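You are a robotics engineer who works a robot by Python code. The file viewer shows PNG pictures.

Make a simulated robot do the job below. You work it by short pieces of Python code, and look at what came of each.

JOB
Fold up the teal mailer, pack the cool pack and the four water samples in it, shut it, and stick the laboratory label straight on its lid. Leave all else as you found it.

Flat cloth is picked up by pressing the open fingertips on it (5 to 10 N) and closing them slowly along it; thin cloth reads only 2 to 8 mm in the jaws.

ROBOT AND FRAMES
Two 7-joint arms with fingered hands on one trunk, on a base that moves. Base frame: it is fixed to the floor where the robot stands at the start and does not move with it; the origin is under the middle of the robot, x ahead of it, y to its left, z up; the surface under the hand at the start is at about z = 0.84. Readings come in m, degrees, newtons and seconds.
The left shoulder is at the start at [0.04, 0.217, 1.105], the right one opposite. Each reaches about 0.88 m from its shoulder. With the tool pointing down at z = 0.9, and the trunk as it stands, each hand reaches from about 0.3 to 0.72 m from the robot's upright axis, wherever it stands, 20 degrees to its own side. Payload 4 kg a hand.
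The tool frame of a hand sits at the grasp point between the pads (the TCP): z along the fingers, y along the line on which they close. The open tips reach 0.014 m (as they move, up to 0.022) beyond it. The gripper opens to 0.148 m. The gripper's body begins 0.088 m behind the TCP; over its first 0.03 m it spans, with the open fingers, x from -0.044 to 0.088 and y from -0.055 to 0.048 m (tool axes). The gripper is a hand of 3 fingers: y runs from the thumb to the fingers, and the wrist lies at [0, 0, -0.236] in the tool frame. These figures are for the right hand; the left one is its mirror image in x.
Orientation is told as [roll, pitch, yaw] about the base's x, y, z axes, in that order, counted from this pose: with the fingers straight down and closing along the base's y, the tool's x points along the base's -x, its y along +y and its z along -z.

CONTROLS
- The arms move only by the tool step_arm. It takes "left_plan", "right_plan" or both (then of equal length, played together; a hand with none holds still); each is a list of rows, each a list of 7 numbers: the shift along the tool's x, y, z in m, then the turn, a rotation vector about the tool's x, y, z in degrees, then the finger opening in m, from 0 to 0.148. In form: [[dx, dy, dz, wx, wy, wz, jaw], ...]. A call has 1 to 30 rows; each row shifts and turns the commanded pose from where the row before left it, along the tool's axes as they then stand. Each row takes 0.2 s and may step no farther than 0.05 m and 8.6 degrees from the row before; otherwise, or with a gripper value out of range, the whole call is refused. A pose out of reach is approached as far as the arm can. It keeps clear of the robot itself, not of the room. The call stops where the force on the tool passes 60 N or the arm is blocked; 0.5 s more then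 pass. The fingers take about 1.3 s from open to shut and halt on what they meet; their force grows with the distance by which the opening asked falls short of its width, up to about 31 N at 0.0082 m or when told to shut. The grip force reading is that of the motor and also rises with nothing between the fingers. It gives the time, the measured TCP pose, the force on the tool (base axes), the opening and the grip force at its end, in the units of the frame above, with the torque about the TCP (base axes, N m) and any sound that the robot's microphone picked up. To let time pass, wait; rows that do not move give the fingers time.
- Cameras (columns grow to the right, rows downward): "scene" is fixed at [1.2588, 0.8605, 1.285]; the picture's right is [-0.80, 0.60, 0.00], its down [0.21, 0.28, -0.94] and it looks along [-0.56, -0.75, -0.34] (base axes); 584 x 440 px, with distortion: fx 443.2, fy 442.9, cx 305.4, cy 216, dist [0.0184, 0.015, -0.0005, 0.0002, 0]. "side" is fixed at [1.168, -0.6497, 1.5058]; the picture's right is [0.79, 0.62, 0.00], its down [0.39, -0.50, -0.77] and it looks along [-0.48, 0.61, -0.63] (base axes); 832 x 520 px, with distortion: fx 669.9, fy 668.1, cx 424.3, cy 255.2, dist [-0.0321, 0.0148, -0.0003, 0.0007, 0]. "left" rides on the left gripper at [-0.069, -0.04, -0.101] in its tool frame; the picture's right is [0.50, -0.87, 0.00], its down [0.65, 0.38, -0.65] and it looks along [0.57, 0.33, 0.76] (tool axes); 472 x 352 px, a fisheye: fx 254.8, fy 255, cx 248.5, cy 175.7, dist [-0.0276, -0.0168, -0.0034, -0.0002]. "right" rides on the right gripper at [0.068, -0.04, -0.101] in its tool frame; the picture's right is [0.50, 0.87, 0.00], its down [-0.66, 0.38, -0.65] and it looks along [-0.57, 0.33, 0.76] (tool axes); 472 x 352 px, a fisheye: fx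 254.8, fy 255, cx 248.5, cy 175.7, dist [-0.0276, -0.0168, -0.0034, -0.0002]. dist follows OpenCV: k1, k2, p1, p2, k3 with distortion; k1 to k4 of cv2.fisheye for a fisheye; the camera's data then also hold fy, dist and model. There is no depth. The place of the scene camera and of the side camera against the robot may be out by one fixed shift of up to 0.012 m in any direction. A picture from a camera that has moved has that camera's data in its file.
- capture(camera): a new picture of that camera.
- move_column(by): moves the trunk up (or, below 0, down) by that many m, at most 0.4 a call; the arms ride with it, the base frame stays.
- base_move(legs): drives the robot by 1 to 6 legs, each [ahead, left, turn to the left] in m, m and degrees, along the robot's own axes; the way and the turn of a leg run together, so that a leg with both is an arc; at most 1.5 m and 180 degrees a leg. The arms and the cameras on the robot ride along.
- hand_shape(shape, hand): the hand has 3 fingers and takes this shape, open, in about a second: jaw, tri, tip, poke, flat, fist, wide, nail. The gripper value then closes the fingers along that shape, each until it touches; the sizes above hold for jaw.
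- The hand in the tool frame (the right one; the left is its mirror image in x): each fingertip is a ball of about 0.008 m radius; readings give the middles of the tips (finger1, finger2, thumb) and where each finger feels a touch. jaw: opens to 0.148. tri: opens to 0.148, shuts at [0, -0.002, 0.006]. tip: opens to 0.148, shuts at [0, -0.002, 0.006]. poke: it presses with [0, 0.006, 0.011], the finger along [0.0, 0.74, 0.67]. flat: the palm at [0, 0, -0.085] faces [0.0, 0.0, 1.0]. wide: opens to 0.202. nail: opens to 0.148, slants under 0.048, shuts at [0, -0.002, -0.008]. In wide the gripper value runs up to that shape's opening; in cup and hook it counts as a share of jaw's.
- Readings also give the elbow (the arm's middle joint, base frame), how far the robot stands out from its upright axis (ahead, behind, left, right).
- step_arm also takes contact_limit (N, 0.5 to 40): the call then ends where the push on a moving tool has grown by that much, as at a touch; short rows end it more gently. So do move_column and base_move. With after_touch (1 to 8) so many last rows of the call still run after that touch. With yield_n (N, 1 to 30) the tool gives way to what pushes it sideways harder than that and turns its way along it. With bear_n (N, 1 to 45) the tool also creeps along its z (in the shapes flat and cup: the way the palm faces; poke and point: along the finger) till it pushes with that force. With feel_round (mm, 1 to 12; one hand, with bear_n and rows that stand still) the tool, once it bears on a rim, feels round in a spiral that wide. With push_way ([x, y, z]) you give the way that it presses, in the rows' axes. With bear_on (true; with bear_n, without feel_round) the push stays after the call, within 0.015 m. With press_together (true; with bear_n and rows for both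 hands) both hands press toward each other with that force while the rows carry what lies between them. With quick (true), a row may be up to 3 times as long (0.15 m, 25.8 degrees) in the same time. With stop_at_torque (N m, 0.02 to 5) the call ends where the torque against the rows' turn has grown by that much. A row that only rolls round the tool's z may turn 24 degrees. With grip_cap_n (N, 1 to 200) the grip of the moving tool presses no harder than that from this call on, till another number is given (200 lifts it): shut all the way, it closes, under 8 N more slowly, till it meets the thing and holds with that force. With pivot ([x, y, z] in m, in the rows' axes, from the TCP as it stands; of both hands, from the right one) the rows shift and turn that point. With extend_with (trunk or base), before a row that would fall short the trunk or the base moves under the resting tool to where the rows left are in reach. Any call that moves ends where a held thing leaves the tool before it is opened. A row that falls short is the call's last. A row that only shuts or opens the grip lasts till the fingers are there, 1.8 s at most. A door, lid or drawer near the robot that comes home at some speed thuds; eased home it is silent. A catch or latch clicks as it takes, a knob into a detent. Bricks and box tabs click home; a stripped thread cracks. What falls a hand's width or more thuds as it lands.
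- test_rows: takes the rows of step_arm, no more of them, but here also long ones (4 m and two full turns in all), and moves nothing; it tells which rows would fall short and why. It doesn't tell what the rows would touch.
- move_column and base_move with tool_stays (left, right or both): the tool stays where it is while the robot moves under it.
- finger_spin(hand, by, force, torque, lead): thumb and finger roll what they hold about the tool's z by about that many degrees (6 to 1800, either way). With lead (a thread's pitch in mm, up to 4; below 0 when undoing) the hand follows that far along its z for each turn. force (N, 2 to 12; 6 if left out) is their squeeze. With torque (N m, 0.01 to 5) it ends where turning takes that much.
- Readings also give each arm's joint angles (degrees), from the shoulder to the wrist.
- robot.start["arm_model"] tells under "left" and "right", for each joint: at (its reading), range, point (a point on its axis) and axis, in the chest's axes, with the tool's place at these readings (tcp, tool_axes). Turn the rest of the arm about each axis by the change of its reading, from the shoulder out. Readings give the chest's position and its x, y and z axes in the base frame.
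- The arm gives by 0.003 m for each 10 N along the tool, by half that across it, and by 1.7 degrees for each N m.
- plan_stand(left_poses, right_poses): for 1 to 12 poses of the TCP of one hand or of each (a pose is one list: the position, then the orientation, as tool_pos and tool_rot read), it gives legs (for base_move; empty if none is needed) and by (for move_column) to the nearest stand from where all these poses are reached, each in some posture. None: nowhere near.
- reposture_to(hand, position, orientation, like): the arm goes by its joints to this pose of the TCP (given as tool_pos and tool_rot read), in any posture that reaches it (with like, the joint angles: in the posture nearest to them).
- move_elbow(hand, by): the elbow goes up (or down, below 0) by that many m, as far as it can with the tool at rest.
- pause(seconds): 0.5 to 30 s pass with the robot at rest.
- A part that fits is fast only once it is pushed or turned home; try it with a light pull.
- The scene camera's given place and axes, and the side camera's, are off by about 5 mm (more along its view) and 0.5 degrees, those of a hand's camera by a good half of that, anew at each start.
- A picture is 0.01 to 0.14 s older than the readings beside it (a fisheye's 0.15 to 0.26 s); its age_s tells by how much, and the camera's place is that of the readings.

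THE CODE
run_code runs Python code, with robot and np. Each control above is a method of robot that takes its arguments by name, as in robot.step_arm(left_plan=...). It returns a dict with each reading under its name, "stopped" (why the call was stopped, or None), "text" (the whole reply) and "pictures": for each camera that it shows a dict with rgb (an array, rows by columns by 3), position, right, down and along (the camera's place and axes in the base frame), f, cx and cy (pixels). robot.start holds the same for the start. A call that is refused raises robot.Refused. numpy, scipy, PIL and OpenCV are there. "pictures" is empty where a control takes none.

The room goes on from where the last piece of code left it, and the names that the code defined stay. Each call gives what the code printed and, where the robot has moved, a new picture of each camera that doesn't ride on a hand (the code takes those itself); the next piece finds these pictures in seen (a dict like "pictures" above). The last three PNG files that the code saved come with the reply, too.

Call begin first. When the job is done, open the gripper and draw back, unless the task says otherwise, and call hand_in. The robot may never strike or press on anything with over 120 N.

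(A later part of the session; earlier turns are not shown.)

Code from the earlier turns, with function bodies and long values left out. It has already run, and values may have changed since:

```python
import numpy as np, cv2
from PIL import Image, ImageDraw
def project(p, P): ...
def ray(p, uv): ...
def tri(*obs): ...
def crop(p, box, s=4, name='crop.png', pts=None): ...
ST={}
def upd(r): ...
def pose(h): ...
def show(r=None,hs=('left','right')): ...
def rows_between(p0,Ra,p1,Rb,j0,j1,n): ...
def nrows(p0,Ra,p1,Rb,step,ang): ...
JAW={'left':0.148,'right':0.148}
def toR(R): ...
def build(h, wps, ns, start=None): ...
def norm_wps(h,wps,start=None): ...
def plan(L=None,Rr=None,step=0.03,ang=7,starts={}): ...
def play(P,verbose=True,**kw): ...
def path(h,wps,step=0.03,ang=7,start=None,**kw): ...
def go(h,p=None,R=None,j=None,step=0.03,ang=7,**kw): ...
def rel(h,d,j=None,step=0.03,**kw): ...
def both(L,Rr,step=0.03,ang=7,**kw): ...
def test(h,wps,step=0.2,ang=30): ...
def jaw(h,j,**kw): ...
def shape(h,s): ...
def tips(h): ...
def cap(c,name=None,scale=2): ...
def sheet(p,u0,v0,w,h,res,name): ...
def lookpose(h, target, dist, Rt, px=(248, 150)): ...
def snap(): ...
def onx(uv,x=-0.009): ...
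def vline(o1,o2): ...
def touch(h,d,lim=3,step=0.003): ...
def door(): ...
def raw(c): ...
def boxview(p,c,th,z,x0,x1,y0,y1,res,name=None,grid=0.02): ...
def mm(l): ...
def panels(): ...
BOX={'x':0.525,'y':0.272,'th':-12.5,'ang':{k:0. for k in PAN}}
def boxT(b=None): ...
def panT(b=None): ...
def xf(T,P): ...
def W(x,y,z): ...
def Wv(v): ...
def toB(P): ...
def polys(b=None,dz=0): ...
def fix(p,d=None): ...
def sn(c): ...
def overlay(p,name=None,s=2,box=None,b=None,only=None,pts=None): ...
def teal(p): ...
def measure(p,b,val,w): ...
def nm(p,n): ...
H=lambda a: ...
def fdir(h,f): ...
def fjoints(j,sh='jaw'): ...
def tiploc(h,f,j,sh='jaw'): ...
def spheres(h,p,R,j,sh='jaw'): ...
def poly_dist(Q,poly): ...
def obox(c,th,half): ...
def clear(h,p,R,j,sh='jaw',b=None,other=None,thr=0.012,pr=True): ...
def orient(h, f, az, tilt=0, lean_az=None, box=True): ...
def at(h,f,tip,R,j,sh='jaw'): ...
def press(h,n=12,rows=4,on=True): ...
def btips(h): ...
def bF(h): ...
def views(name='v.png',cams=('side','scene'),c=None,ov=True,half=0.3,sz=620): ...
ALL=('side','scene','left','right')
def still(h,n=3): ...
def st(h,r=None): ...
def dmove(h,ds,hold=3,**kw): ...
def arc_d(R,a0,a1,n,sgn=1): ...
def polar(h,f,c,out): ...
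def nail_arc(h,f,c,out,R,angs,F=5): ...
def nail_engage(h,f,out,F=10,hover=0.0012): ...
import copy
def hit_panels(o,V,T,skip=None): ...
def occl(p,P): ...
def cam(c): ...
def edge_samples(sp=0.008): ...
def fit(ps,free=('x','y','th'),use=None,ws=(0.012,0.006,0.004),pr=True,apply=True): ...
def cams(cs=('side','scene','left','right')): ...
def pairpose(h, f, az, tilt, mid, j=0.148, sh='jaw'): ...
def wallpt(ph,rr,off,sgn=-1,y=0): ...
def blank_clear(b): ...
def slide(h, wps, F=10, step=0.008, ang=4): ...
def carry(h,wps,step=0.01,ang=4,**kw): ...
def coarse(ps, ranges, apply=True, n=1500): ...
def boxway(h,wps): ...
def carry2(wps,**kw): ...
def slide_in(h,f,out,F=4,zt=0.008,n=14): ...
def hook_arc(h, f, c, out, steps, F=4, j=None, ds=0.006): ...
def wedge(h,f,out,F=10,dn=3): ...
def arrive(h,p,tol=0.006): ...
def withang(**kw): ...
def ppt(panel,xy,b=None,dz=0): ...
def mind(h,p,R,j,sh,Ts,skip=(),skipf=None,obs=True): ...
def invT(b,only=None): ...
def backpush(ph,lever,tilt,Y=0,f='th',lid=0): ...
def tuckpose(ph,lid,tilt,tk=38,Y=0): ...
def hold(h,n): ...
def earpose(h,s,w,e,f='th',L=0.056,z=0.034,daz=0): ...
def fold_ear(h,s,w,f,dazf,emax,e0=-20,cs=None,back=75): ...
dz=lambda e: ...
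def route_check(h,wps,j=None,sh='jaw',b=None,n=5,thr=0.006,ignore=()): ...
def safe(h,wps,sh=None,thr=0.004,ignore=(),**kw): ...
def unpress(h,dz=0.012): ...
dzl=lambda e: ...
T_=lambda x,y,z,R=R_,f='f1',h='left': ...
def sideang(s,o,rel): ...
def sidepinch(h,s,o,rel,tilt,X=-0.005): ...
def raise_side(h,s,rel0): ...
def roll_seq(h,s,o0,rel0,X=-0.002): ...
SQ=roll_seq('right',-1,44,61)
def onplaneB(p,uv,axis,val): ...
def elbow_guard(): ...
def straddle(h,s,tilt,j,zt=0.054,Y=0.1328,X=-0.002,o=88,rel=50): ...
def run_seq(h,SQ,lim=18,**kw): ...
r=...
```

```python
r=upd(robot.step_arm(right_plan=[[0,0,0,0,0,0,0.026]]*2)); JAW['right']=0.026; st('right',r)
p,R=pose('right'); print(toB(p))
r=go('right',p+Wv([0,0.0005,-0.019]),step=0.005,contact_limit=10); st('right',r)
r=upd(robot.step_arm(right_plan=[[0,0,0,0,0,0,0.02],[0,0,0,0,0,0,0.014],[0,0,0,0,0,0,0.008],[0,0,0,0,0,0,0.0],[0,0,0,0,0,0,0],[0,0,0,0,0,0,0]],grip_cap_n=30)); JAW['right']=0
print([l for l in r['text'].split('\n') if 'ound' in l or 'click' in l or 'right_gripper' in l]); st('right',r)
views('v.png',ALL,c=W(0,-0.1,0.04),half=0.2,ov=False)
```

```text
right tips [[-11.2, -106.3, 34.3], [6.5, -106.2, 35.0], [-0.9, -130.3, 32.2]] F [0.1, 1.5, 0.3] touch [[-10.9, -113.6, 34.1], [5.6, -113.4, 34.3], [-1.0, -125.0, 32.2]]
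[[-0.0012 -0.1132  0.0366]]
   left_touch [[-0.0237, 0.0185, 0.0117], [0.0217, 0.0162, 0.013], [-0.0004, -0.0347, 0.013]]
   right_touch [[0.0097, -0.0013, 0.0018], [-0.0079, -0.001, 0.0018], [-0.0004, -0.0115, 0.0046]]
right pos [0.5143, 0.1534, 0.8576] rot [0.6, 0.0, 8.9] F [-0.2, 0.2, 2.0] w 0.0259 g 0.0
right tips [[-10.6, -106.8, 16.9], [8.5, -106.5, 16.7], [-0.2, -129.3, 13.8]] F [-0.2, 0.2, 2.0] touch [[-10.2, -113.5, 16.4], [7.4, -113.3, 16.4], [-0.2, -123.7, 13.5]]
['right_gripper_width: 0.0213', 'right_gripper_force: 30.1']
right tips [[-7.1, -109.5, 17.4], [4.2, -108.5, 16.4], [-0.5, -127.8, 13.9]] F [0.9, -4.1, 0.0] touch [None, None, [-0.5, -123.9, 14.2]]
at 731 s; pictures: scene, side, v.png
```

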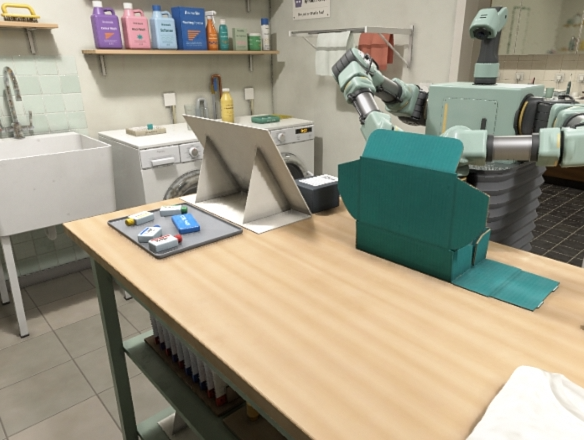

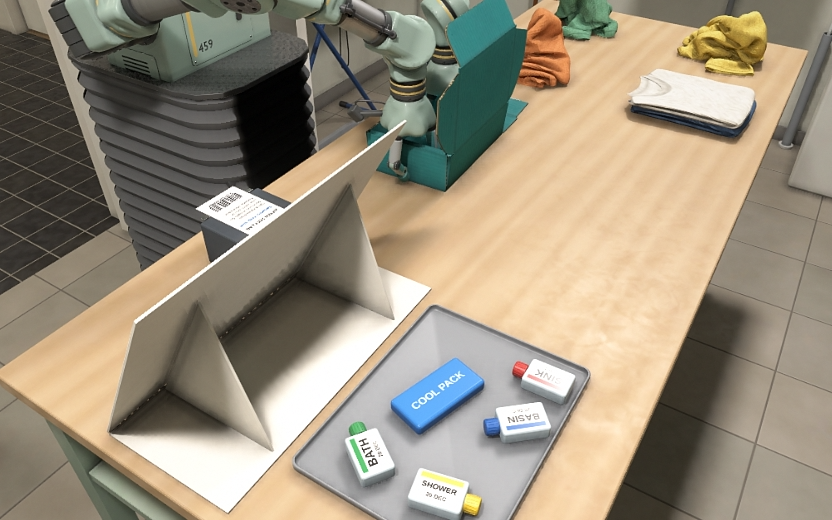

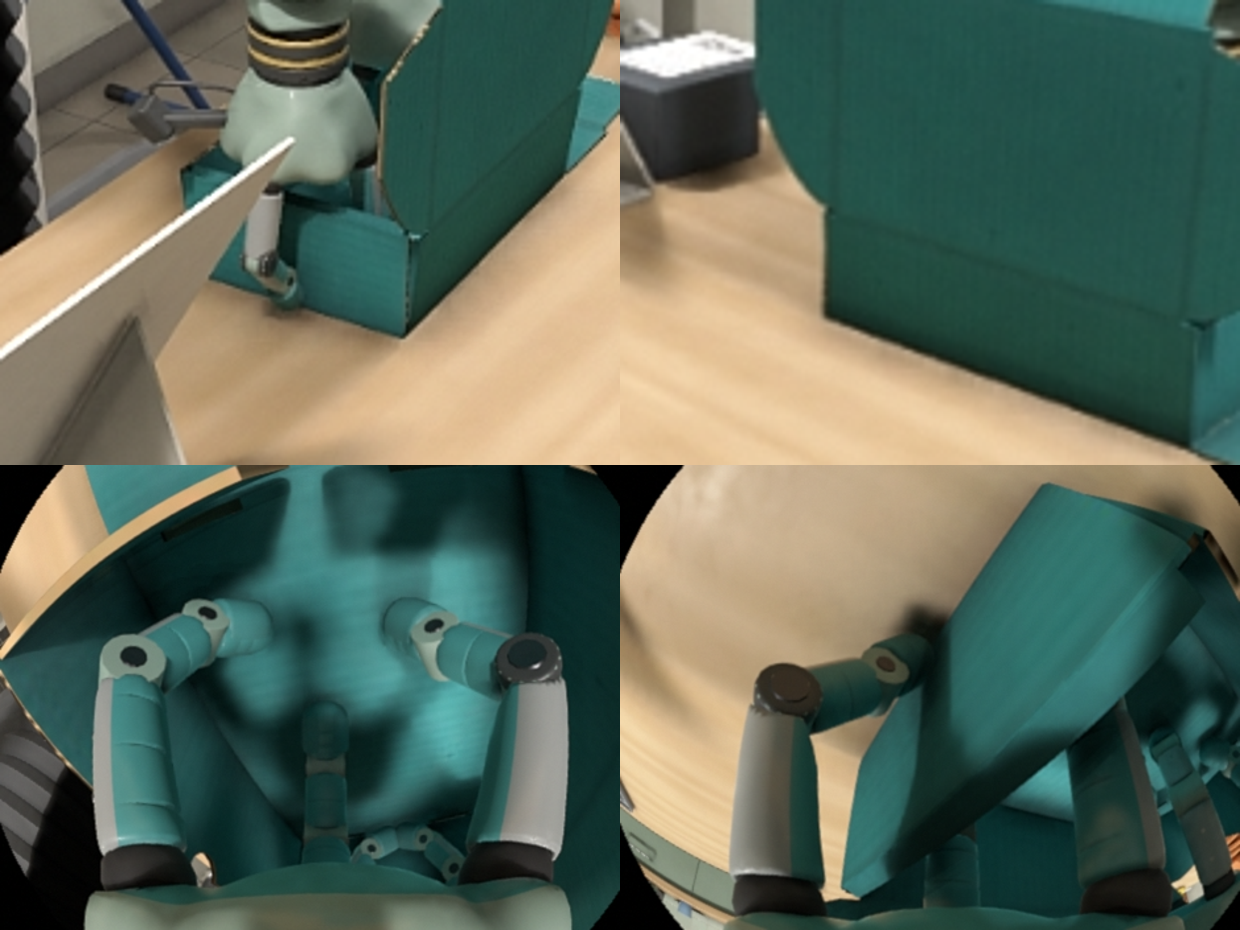

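```python
def snd(r): 
    x=[l for l in r['text'].split('\n') if 'ound' in l or 'click' in l or 'heard' in l]
    if x: print('SOUND',x)
for j in (0.026,0.032,0.04,0.055):
    r=upd(robot.step_arm(right_plan=[[0,0,0,0,0,0,j]]*2)); JAW['right']=j; st('right',r); snd(r)
print(list(r.keys()))
views('v.png',ALL,c=W(0,-0.1,0.04),half=0.2,ov=False)
```

```text
right tips [[-8.9, -107.2, 16.7], [6.1, -106.8, 16.8], [-1.4, -131.4, 14.4]] F [0.1, -0.0, 0.0] touch [[-4.5, -111.6, 15.9], [2.9, -110.5, 17.0], [-0.4, -124.0, 14.5]]
right tips [[-10.4, -106.8, 16.8], [8.5, -106.2, 15.6], [-1.2, -131.4, 14.1]] F [-0.3, 1.2, 0.9] touch [[-11.6, -113.3, 17.7], [8.6, -112.9, 16.2], [-1.4, -125.6, 14.7]]
right tips [[-30.7, -95.9, 12.7], [29.0, -96.4, 12.7], [-0.9, -139.8, 12.1]] F [0.1, 1.7, 4.6] touch [[-29.8, -97.9, 4.5], [29.7, -98.7, 4.7], None]
right tips [[-31.6, -93.0, 13.7], [30.7, -93.6, 14.0], [-1.1, -148.3, 13.4]] F [1.3, 0.8, 0.4] touch [[-30.2, -100.9, 11.8], [30.6, -101.3, 12.2], None]
['stopped', 'text', 'clock', 'left_tool_pos', 'left_tool_rot', 'left_contact_force', 'left_mean force', 'left_still pressing with', 'left_moment', 'left_gripper_width', 'left_gripper_force', 'left_shape', 'left_fingertips', 'left_touch', 'left_joint angles', 'left_elbow', 'right_tool_pos', 'right_tool_rot', 'right_contact_force', 'right_mean force', 'right_moment', 'right_gripper_width', 'right_gripper_force', 'right_shape', 'right_fingertips', 'right_touch', 'right_joint angles', 'right_elbow', "right joints allow a turn about the tool's z of", 'trunk travel left (down, up)', 'robot x, y, heading', 'stands out', 'chest position', 'chest axes', 'stops so far', 'pictures']
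at 738 s; pictures: scene, side, v.png
```

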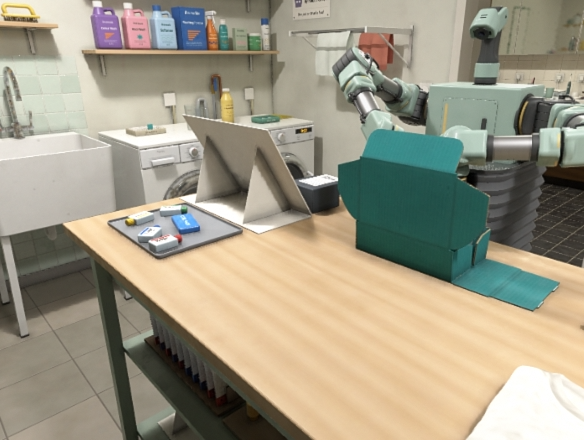

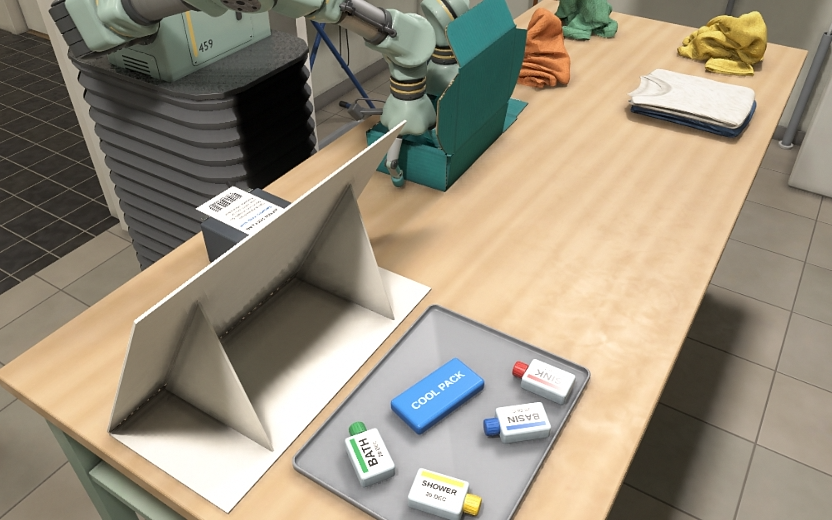

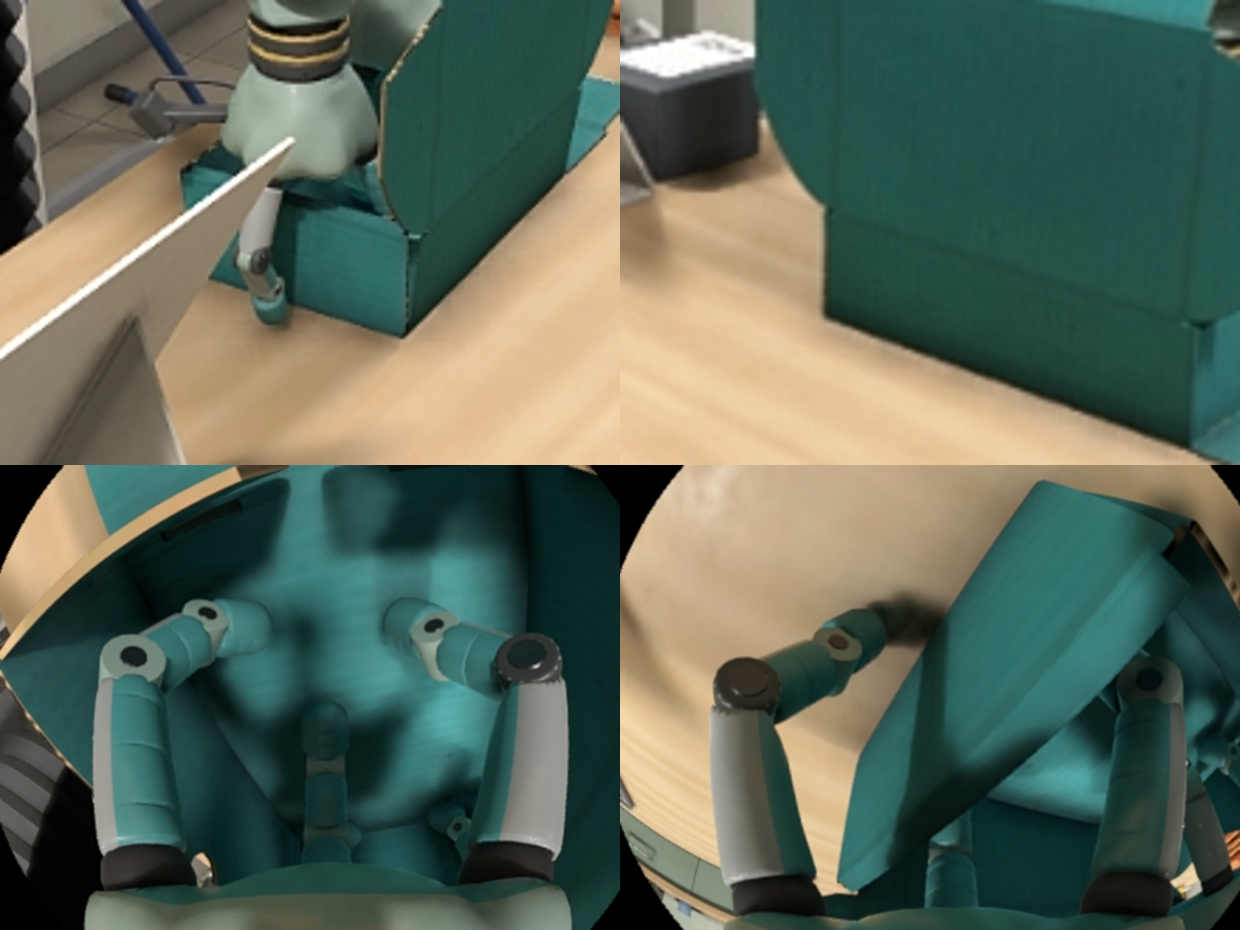

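```python
pr=cam('right'); ps=cam('side')
a=crop(pr,(270,0,472,150),5,None)
u,v=project(ps,W(0.075,-0.12,0.07))[0]; b_=crop(ps,(int(u-45),int(v-30),int(u+25),int(v+45)),10,None)
out=Image.new('RGB',(a.width+b_.width,750)); out.paste(a,(0,0)); out.paste(b_,(a.width,0)); out.save('z.png')
print(toB(pr['position']))
crop(pr,(130,200,330,352),5,'z2.png');
```

```text
[[-0.0692 -0.1534  0.1156]]
at 738 s; pictures: z.png, z2.png
```

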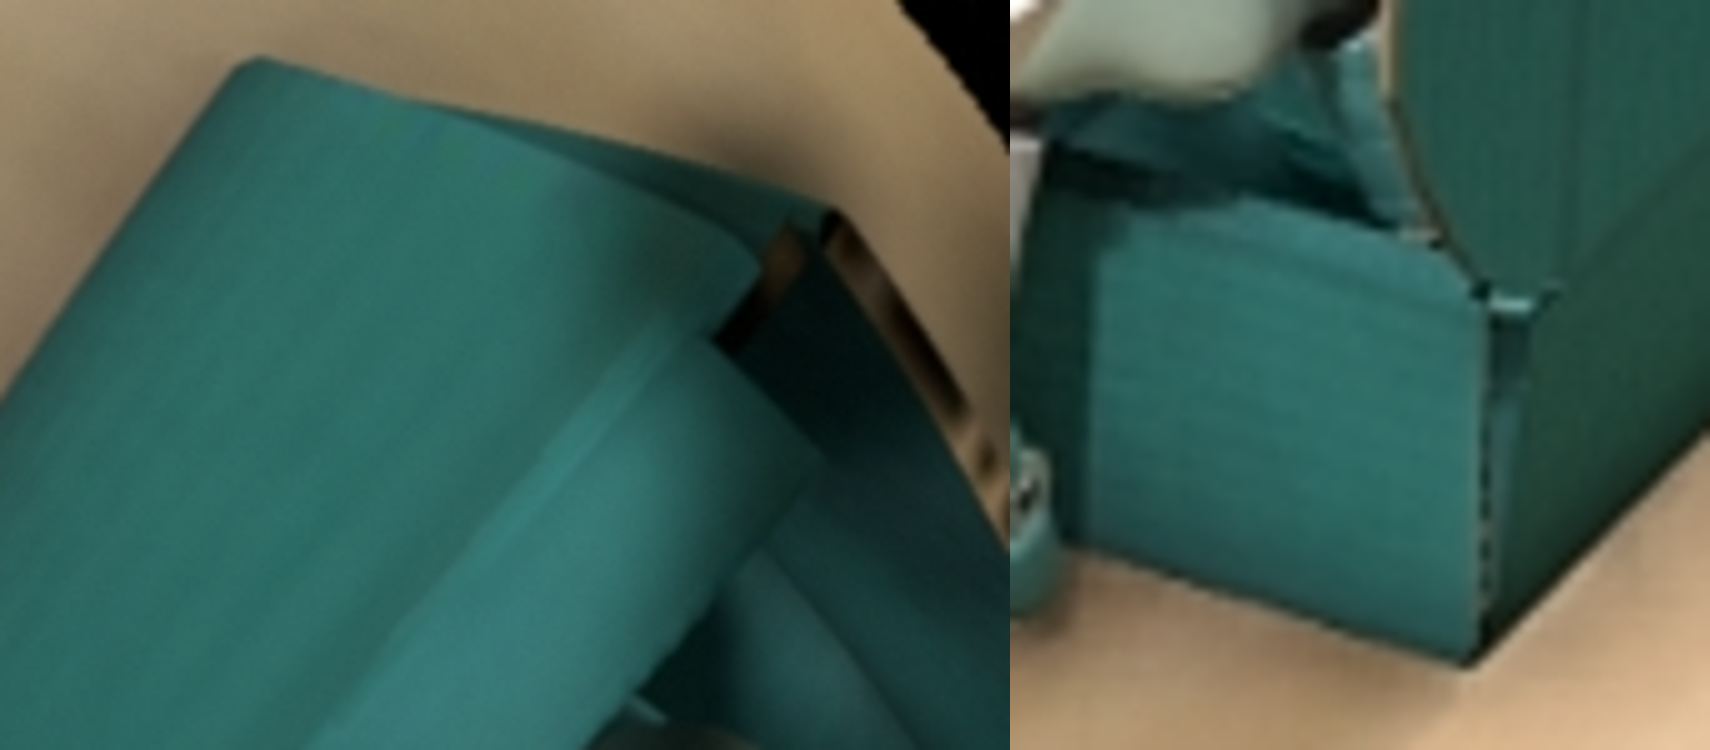

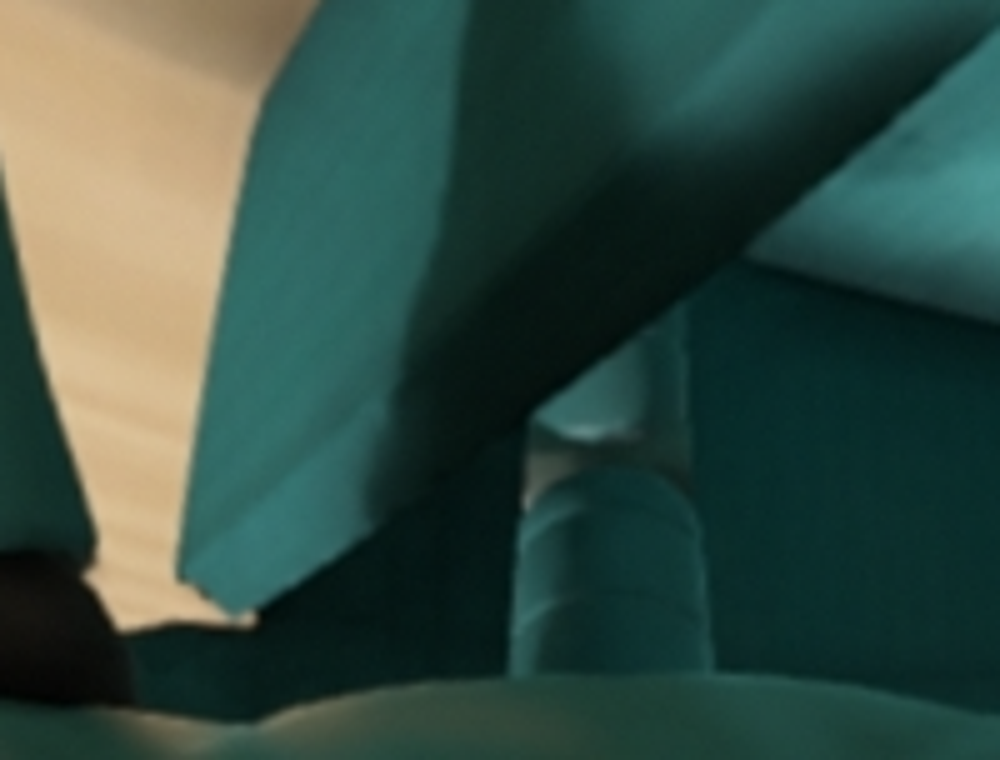

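```python
for uv,x in (((165.5,315),0.0793),((170.5,317),0.076),((177,322.5),0.076),((182,324),0.076)):
    print(uv,onplaneB(pr,uv,0,x))
b0=(int(u-45),int(v-30))
for q,x in (((1480,292),0.0793),((1440,250),0.076),((1465,665),0.0793)):
    uv=(b0[0]+(q[0]-1010)/10-.5,b0[1]+q[1]/10-.5); print(uv,onplaneB(ps,uv,0,x))
for uv in ((410.5,66.5),(433.5,90.5)):
    o=toB(pr['position'])[0]; d=boxT()[:3,:3].T@ray(pr,uv)[0]; print(d,[np.round((o+d*(z-o[2])/d[2])*1000,1) for z in (0.076,0.08,0.083)])
```

```text
(165.5, 315) [[ 0.0793 -0.1231  0.0741]]
(170.5, 317) [[ 0.076  -0.1206  0.0755]]
(177, 322.5) [[ 0.076  -0.1164  0.078 ]]
(182, 324) [[ 0.076  -0.1133  0.0782]]
(445.5, 153.7) [[ 0.0793 -0.1252  0.0779]]
(441.5, 149.5) [[ 0.076  -0.1338  0.0894]]
(444.0, 191.0) [[ 0.0793 -0.1267  0.0032]]
[-0.1522  0.6001 -0.7853] [array([ -76.9, -123.1,   76. ]), array([ -76.1, -126.2,   80. ]), array([ -75.5, -128.5,   83. ])]
[-0.1479  0.6923 -0.7063] [array([ -77.5, -114.6,   76. ]), array([ -76.7, -118.5,   80. ]), array([ -76.1, -121.4,   83. ])]
at 738 s; pictures: none, as the robot has not moved
```

```python
p,R=pose('right')
r=go('right',W(-0.001,-0.1135,0.042),None,0.045,step=0.006); st('right',r)
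r=upd(robot.step_arm(right_plan=[[0,0,0,0,0,0,j] for j in (0.035,0.028,0.022,0.015,0.008,0,0,0)],grip_cap_n=20)); JAW['right']=0; st('right',r); snd(r)
for n in (12,22,32):
    r=upd(robot.step_arm(right_plan=[[0,0,0,0,0,0,0]]*3,bear_n=n)); st('right',r); snd(r); print(toB(pose('right')[0]))
    if 'click' in r['text'] or toB(pose('right')[0])[0][2]<0.024: break
```

```text
left_touch [[-0.0232, 0.0185, 0.012], [0.0219, 0.0177, 0.0126], [-0.0015, -0.0348, 0.013]]
   right_touch [[0.0315, 0.0122, 0.0096], [-0.0325, 0.012, 0.0099], None]
right pos [0.5132, 0.1529, 0.8808] rot [0.6, -0.1, 8.9] F [-0.1, 1.4, -0.7] w 0.048 g 0.1
right tips [[-34.0, -93.6, 33.7], [30.4, -92.8, 33.9], [-2.1, -142.7, 34.7]] F [0.1, 1.4, -0.7] touch [[-33.2, -100.2, 31.9], [30.8, -100.6, 31.7], None]
right tips [[-8.6, -108.4, 41.0], [4.3, -108.4, 41.1], [-1.5, -127.4, 36.2]] F [1.0, -1.4, 2.8] touch [[-6.5, -112.2, 38.5], [2.1, -112.2, 39.7], [-2.7, -122.3, 36.3]]
right tips [[-8.6, -108.8, 42.9], [4.3, -108.8, 43.1], [-1.5, -127.8, 38.1]] F [-0.7, -2.2, 11.3] touch [[-7.4, -113.4, 41.0], [1.7, -112.4, 40.9], [-1.8, -123.4, 38.5]]
[[-0.0019 -0.1138  0.0428]]
right tips [[-7.2, -109.0, 39.6], [3.7, -109.0, 38.5], [-1.5, -129.0, 35.8]] F [-2.2, -4.1, 18.6] touch [None, None, [-1.2, -124.1, 35.9]]
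[[-0.0014 -0.115   0.0391]]
right tips [[-6.8, -108.2, 30.2], [4.0, -108.2, 29.1], [-1.2, -128.2, 26.4]] F [-1.0, -4.8, 19.6] touch [None, None, [-1.1, -122.9, 26.6]]
[[-0.0011 -0.1142  0.0297]]
at 745 s; pictures: scene, side
```

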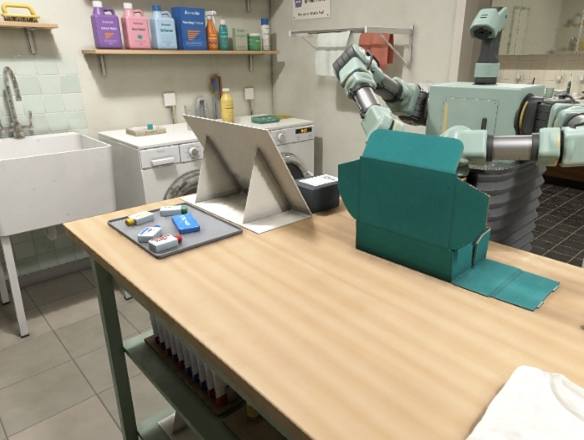

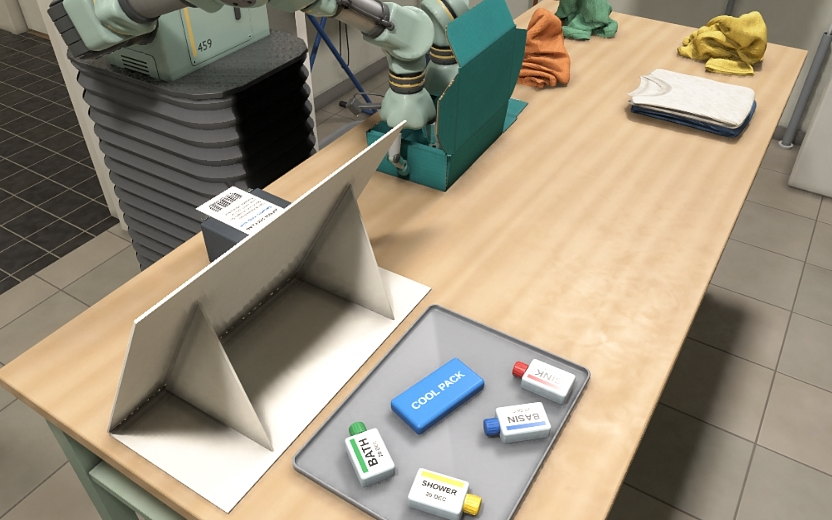

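```python
pr=cam('right'); pl=cam('left')
a=crop(pr,(130,0,472,352),2.4,None); 
g=lambda p: dict(p,rgb=(255*(p['rgb']/255.)**0.55).astype(np.uint8))
b_=crop(g(pl),(200,230,400,330),4.5,None,pts=[W(x,-0.1165,0.003) for x in(-0.058,-0.026,0.026,0.058)])
out=Image.new('RGB',(a.width+b_.width,a.height)); out.paste(a,(0,0)); out.paste(b_,(a.width,0)); out.save('z.png')
```

```text
at 745 s; pictures: z.png
```

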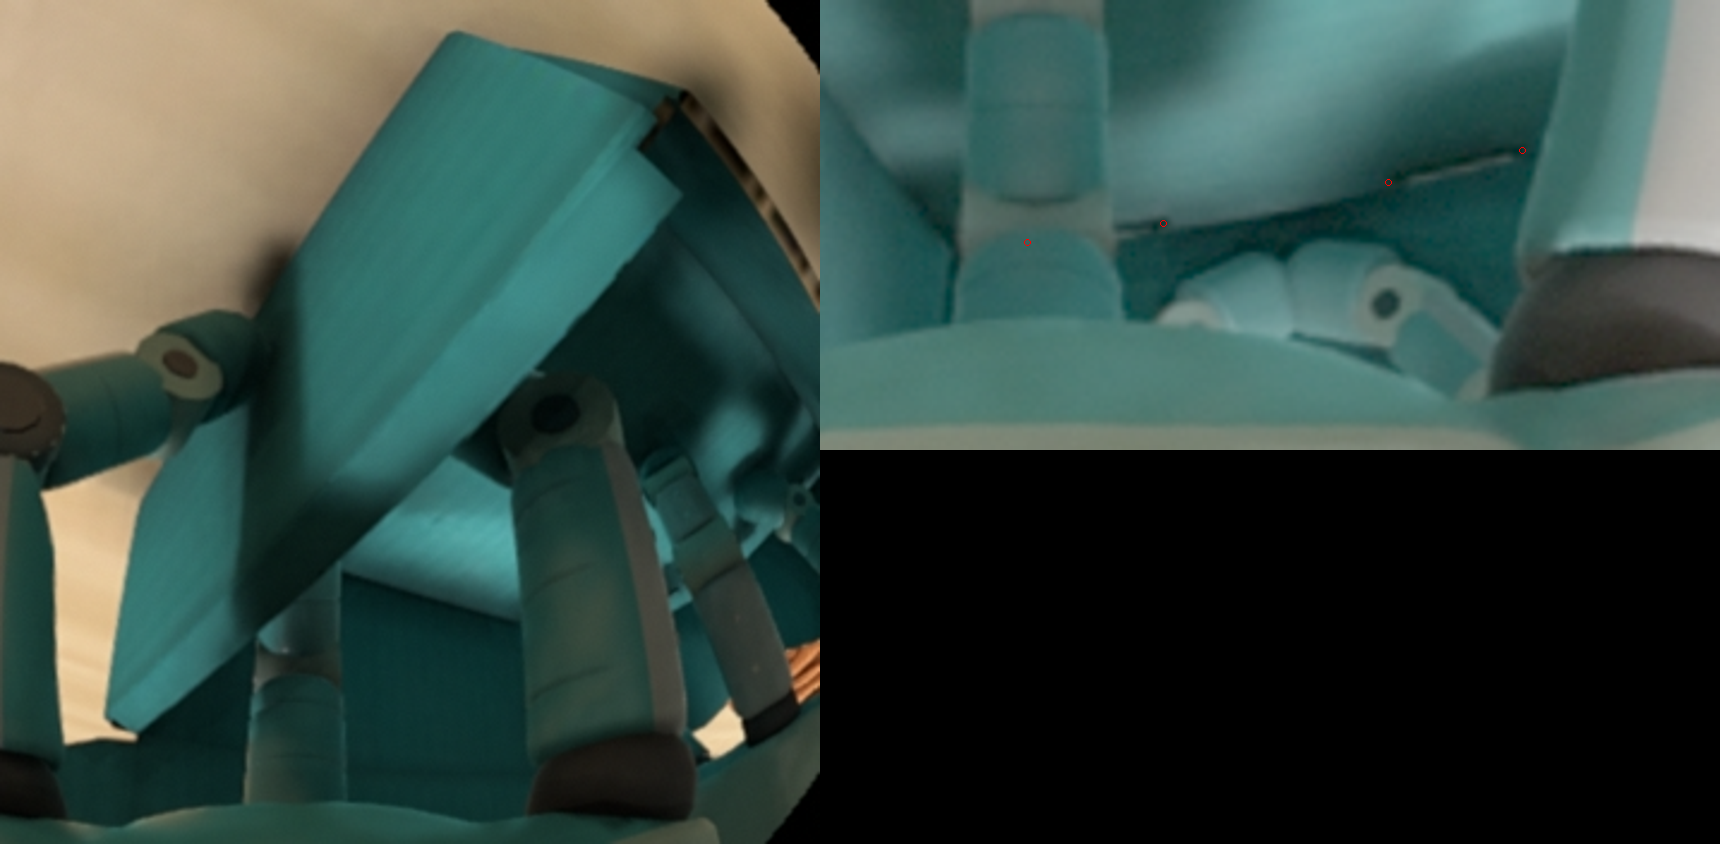

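```python
r=upd(robot.step_arm(right_plan=[[0,0,-0.003,0,0,0,0.03],[0,0,-0.003,0,0,0,0.045],[0,0,0,0,0,0,0.055]])); JAW['right']=0.055; st('right',r); snd(r)
R=orient('right','th',-90,0)
r=path('right',[(W(-0.001,-0.111,0.07),R,0.06),(W(-0.001,-0.113,0.112),R,0.06)],step=0.012); st('right',r)
pr=cam('right'); ps=cam('side')
b=copy.deepcopy(BOX); BOX['ang'].update(spR=58,inR=100,sideR=88)
views('v.png',('side','right'),c=W(0,-0.1,0.04),half=0.15,sz=800)
```

```text
right tips [[-34.8, -95.3, 22.2], [31.5, -94.7, 22.0], [-2.4, -148.9, 21.5]] F [-0.3, 0.6, -0.2] touch [[-34.9, -101.5, 19.7], [31.6, -102.3, 20.5], None]
   left_touch [[-0.0241, 0.0183, 0.0123], [0.0218, 0.0177, 0.0129], [-0.0007, -0.0356, 0.0135]]
right pos [0.5154, 0.1533, 0.9494] rot [-0.2, -0.1, 9.0] F [0.2, 0.0, -0.7] w 0.0599 g 0.0
right tips [[-32.2, -93.8, 103.9], [34.1, -93.0, 103.8], [0.3, -150.4, 103.9]] F [0.2, -0.0, -0.7] touch None
at 749 s; pictures: scene, side, v.png
```

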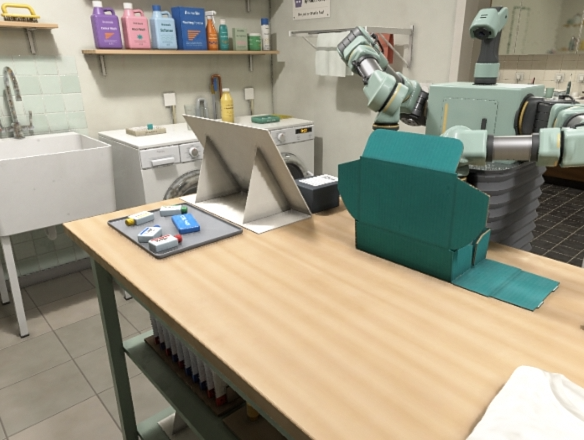

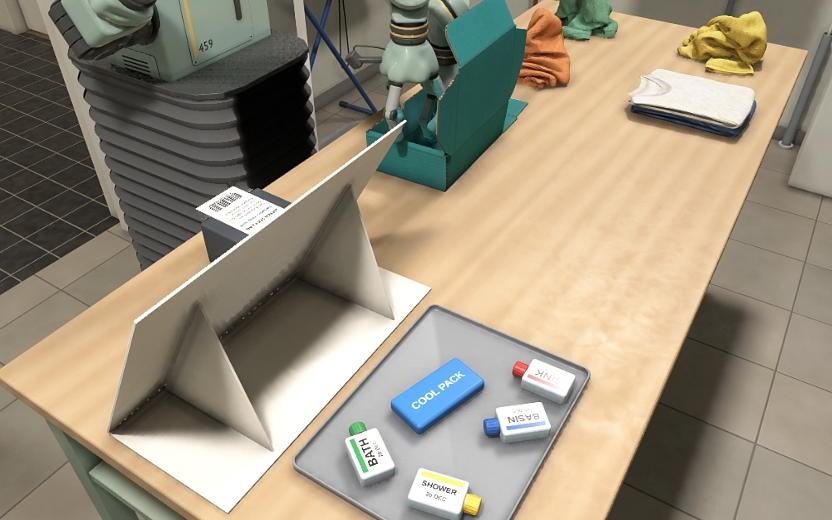

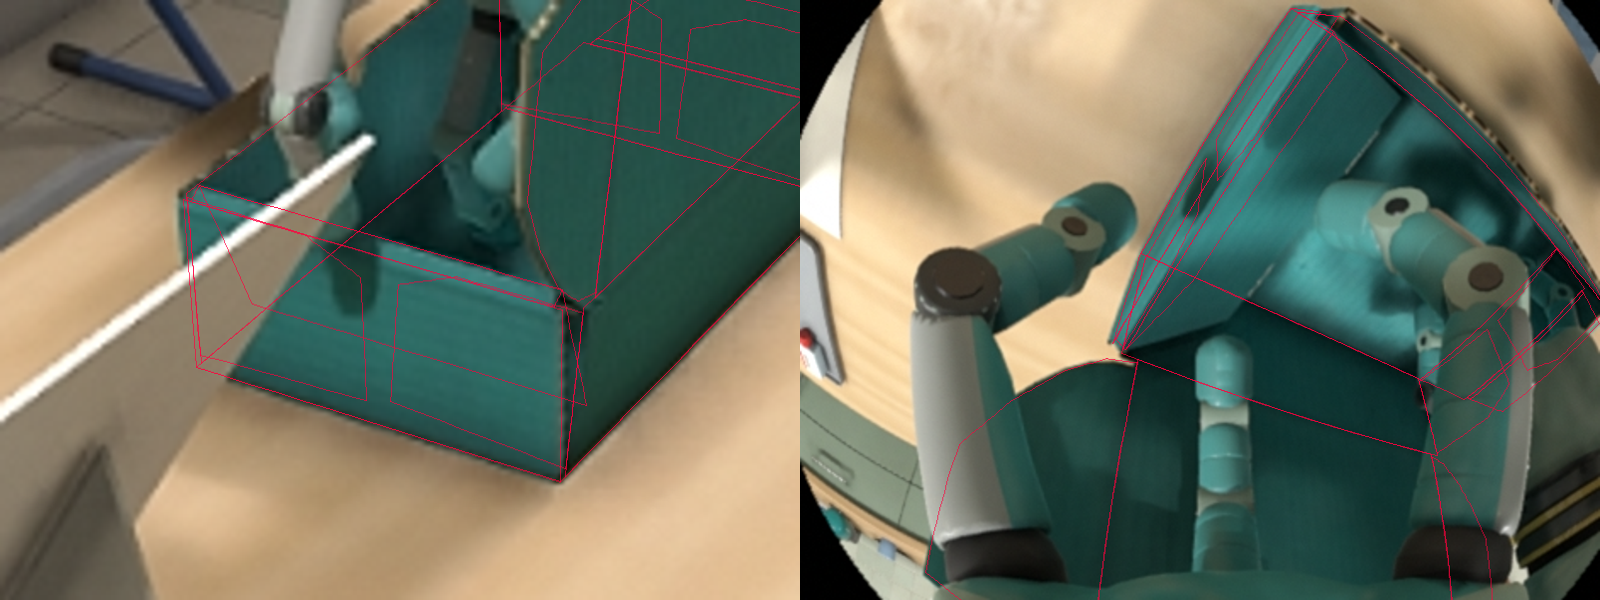

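```python
a=crop(g(pr),(160,0,380,230),5,'z.png',pts=[W(x,y,0.079) for x in(-0.076,0,0.076) for y in(-0.128,-0.118)])
print(toB(pr['position']))
```

```text
[[-0.0677 -0.1527  0.2081]]
at 749 s; pictures: z.png
```

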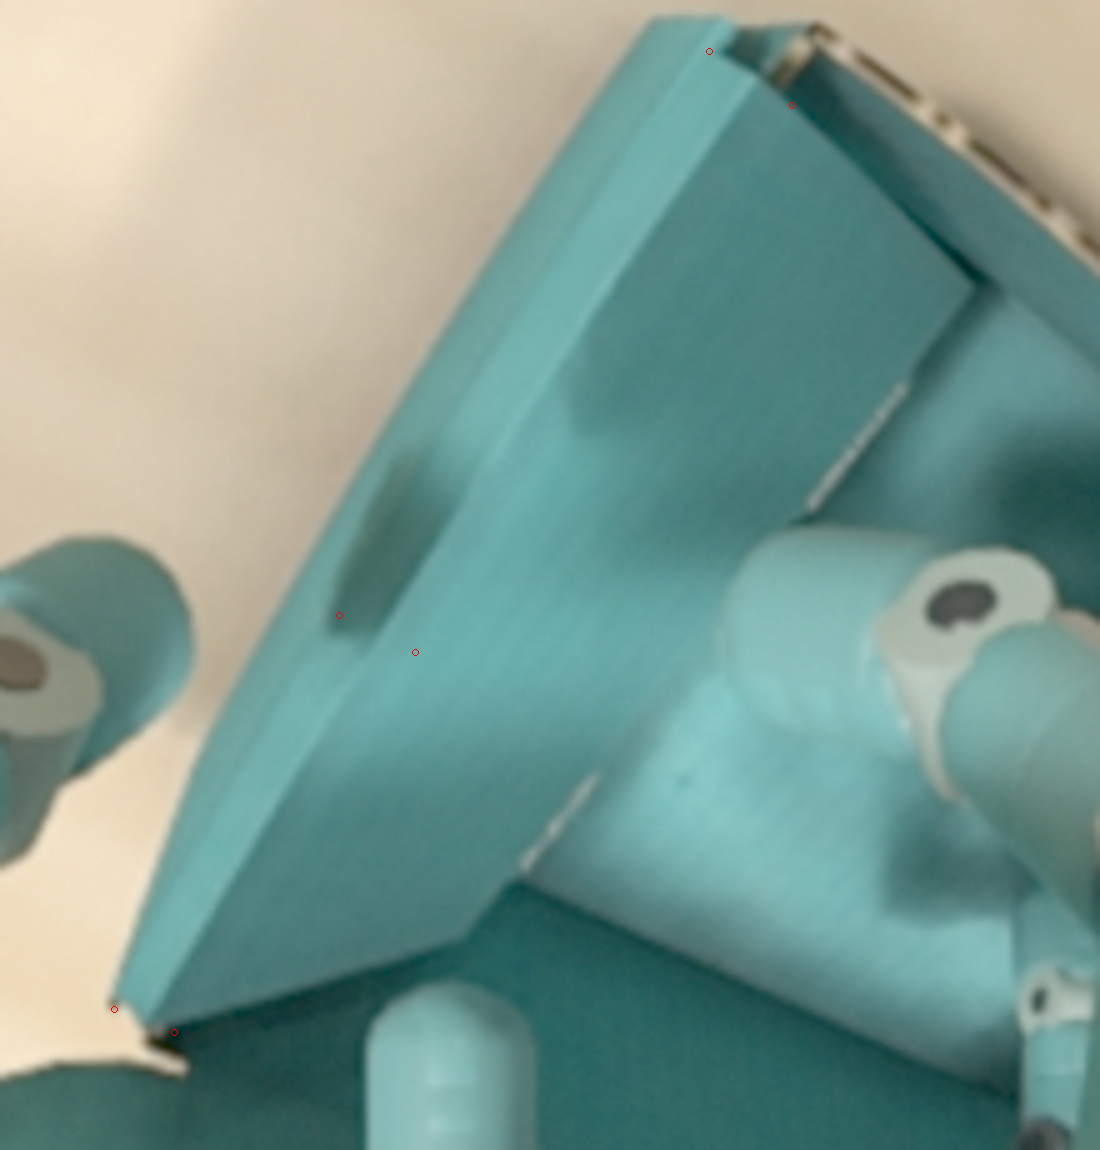

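```python
BOX['ang'].update(spR=45,inR=90,sideR=87)
p=pose('right')[0]; d=np.array([-0.001,-0.1215+0.0934,0]); 
r=go('right',p+Wv(d)+[0,0,-0.008],R,step=0.01); st('right',r)
r=rel('right',[0,0,-0.012],step=0.002,contact_limit=3); st('right',r)
for n in (10,20,30):
    r=upd(robot.step_arm(right_plan=[[0,0,0,0,0,0,0.06]]*4,bear_n=n)); st('right',r); snd(r)
    if 'click' in r['text'] or btips('right')[0][2]<80: break
views('v.png',('side','right'),c=W(0,-0.1,0.04),half=0.15,sz=800,ov=False)
```

```text
left_touch [[-0.0244, 0.0179, 0.0121], [0.0218, 0.0174, 0.0128], [-0.0006, -0.0348, 0.0128]]
right pos [0.5176, 0.1251, 0.9412] rot [-0.1, 0.0, 9.5] F [-0.3, -0.5, 0.1] w 0.0599 g 0.0
right tips [[-34.7, -122.3, 95.8], [31.6, -120.9, 95.6], [-1.7, -178.6, 95.7]] F [-0.4, -0.4, 0.1] touch None
STOPPED: stopped in row 6 (right hand): the force on the tool changed by as much as was asked; the commanded pose now lies on the row's line, as far along as the tool got
   left_touch [[-0.0237, 0.0186, 0.0117], [0.0216, 0.0167, 0.0129], [-0.0004, -0.0352, 0.0132]]
right pos [0.5193, 0.1256, 0.9364] rot [-0.1, 0.0, 9.5] F [0.3, -0.2, 0.9] w 0.0597 g 0.0
STOP: stopped in row 6 (right hand): the force on the tool changed by as much as was asked; the commanded pose now l
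right tips [[-32.9, -122.1, 91.0], [33.4, -120.7, 90.8], [0.1, -178.3, 90.9]] F [0.3, -0.2, 0.9] touch None
right tips [[-33.6, -122.0, 90.4], [33.1, -119.7, 89.5], [-0.1, -177.4, 88.9]] F [-0.6, 0.2, 10.4] touch [[-34.2, -125.7, 79.9], [34.4, -124.7, 80.1], None]
right tips [[-33.9, -121.8, 88.8], [33.1, -119.5, 89.3], [-0.2, -177.1, 88.5]] F [-0.5, -0.1, 18.9] touch [[-34.2, -125.3, 80.4], [34.7, -124.8, 80.6], None]
right tips [[-35.0, -115.1, 87.5], [31.0, -114.6, 85.9], [-2.3, -174.6, 84.7]] F [-0.6, 4.6, 22.6] touch [[-35.7, -118.7, 78.4], [33.2, -116.6, 76.4], None]
at 756 s; pictures: scene, side, v.png
```

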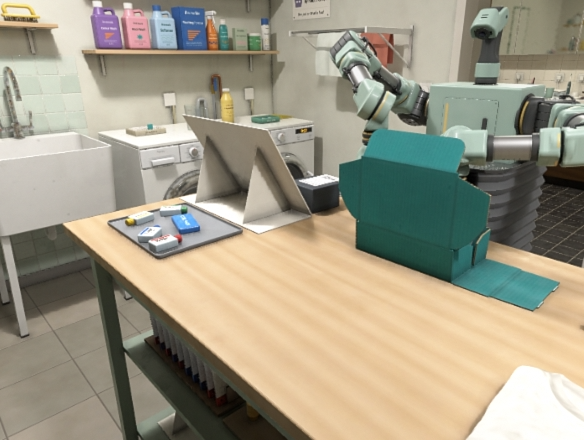

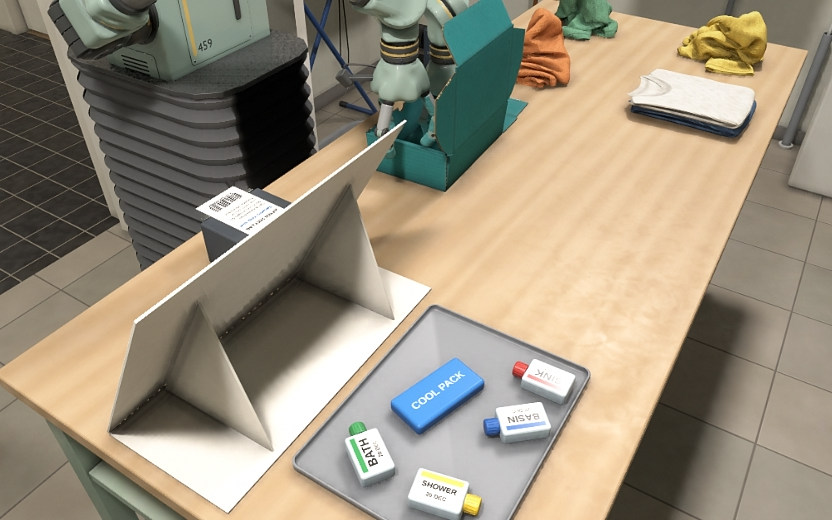

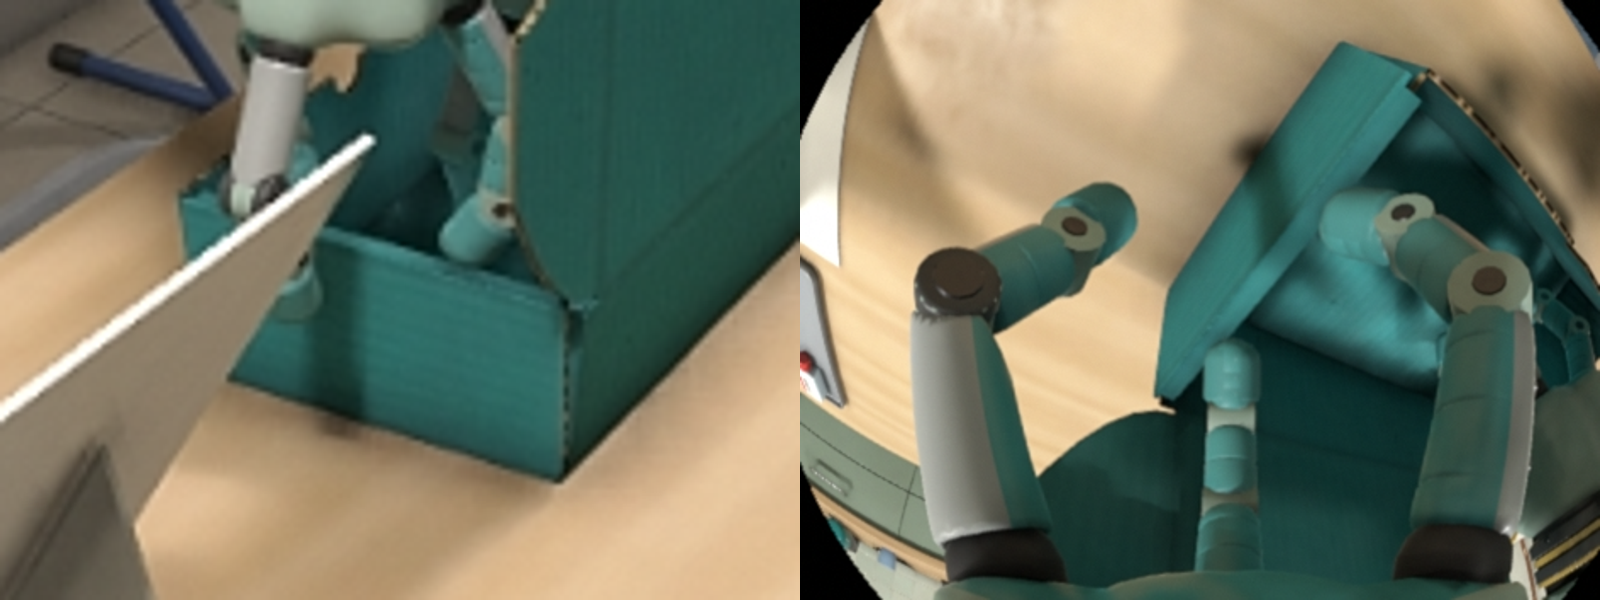

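```python
pl=cam('left')
crop(g(pl),(200,220,400,330),6,'z.png',pts=[W(x,-0.1165,0.003) for x in(-0.058,-0.026,0.026,0.058)]); st('right',still('right'))
```

```text
right tips [[-33.5, -114.0, 87.1], [31.2, -114.7, 86.6], [-1.3, -172.4, 85.4]] F [1.8, 10.1, 22.3] touch [[-34.6, -117.9, 78.8], [34.9, -117.7, 77.3], None]
at 757 s; pictures: scene, side, z.png
```

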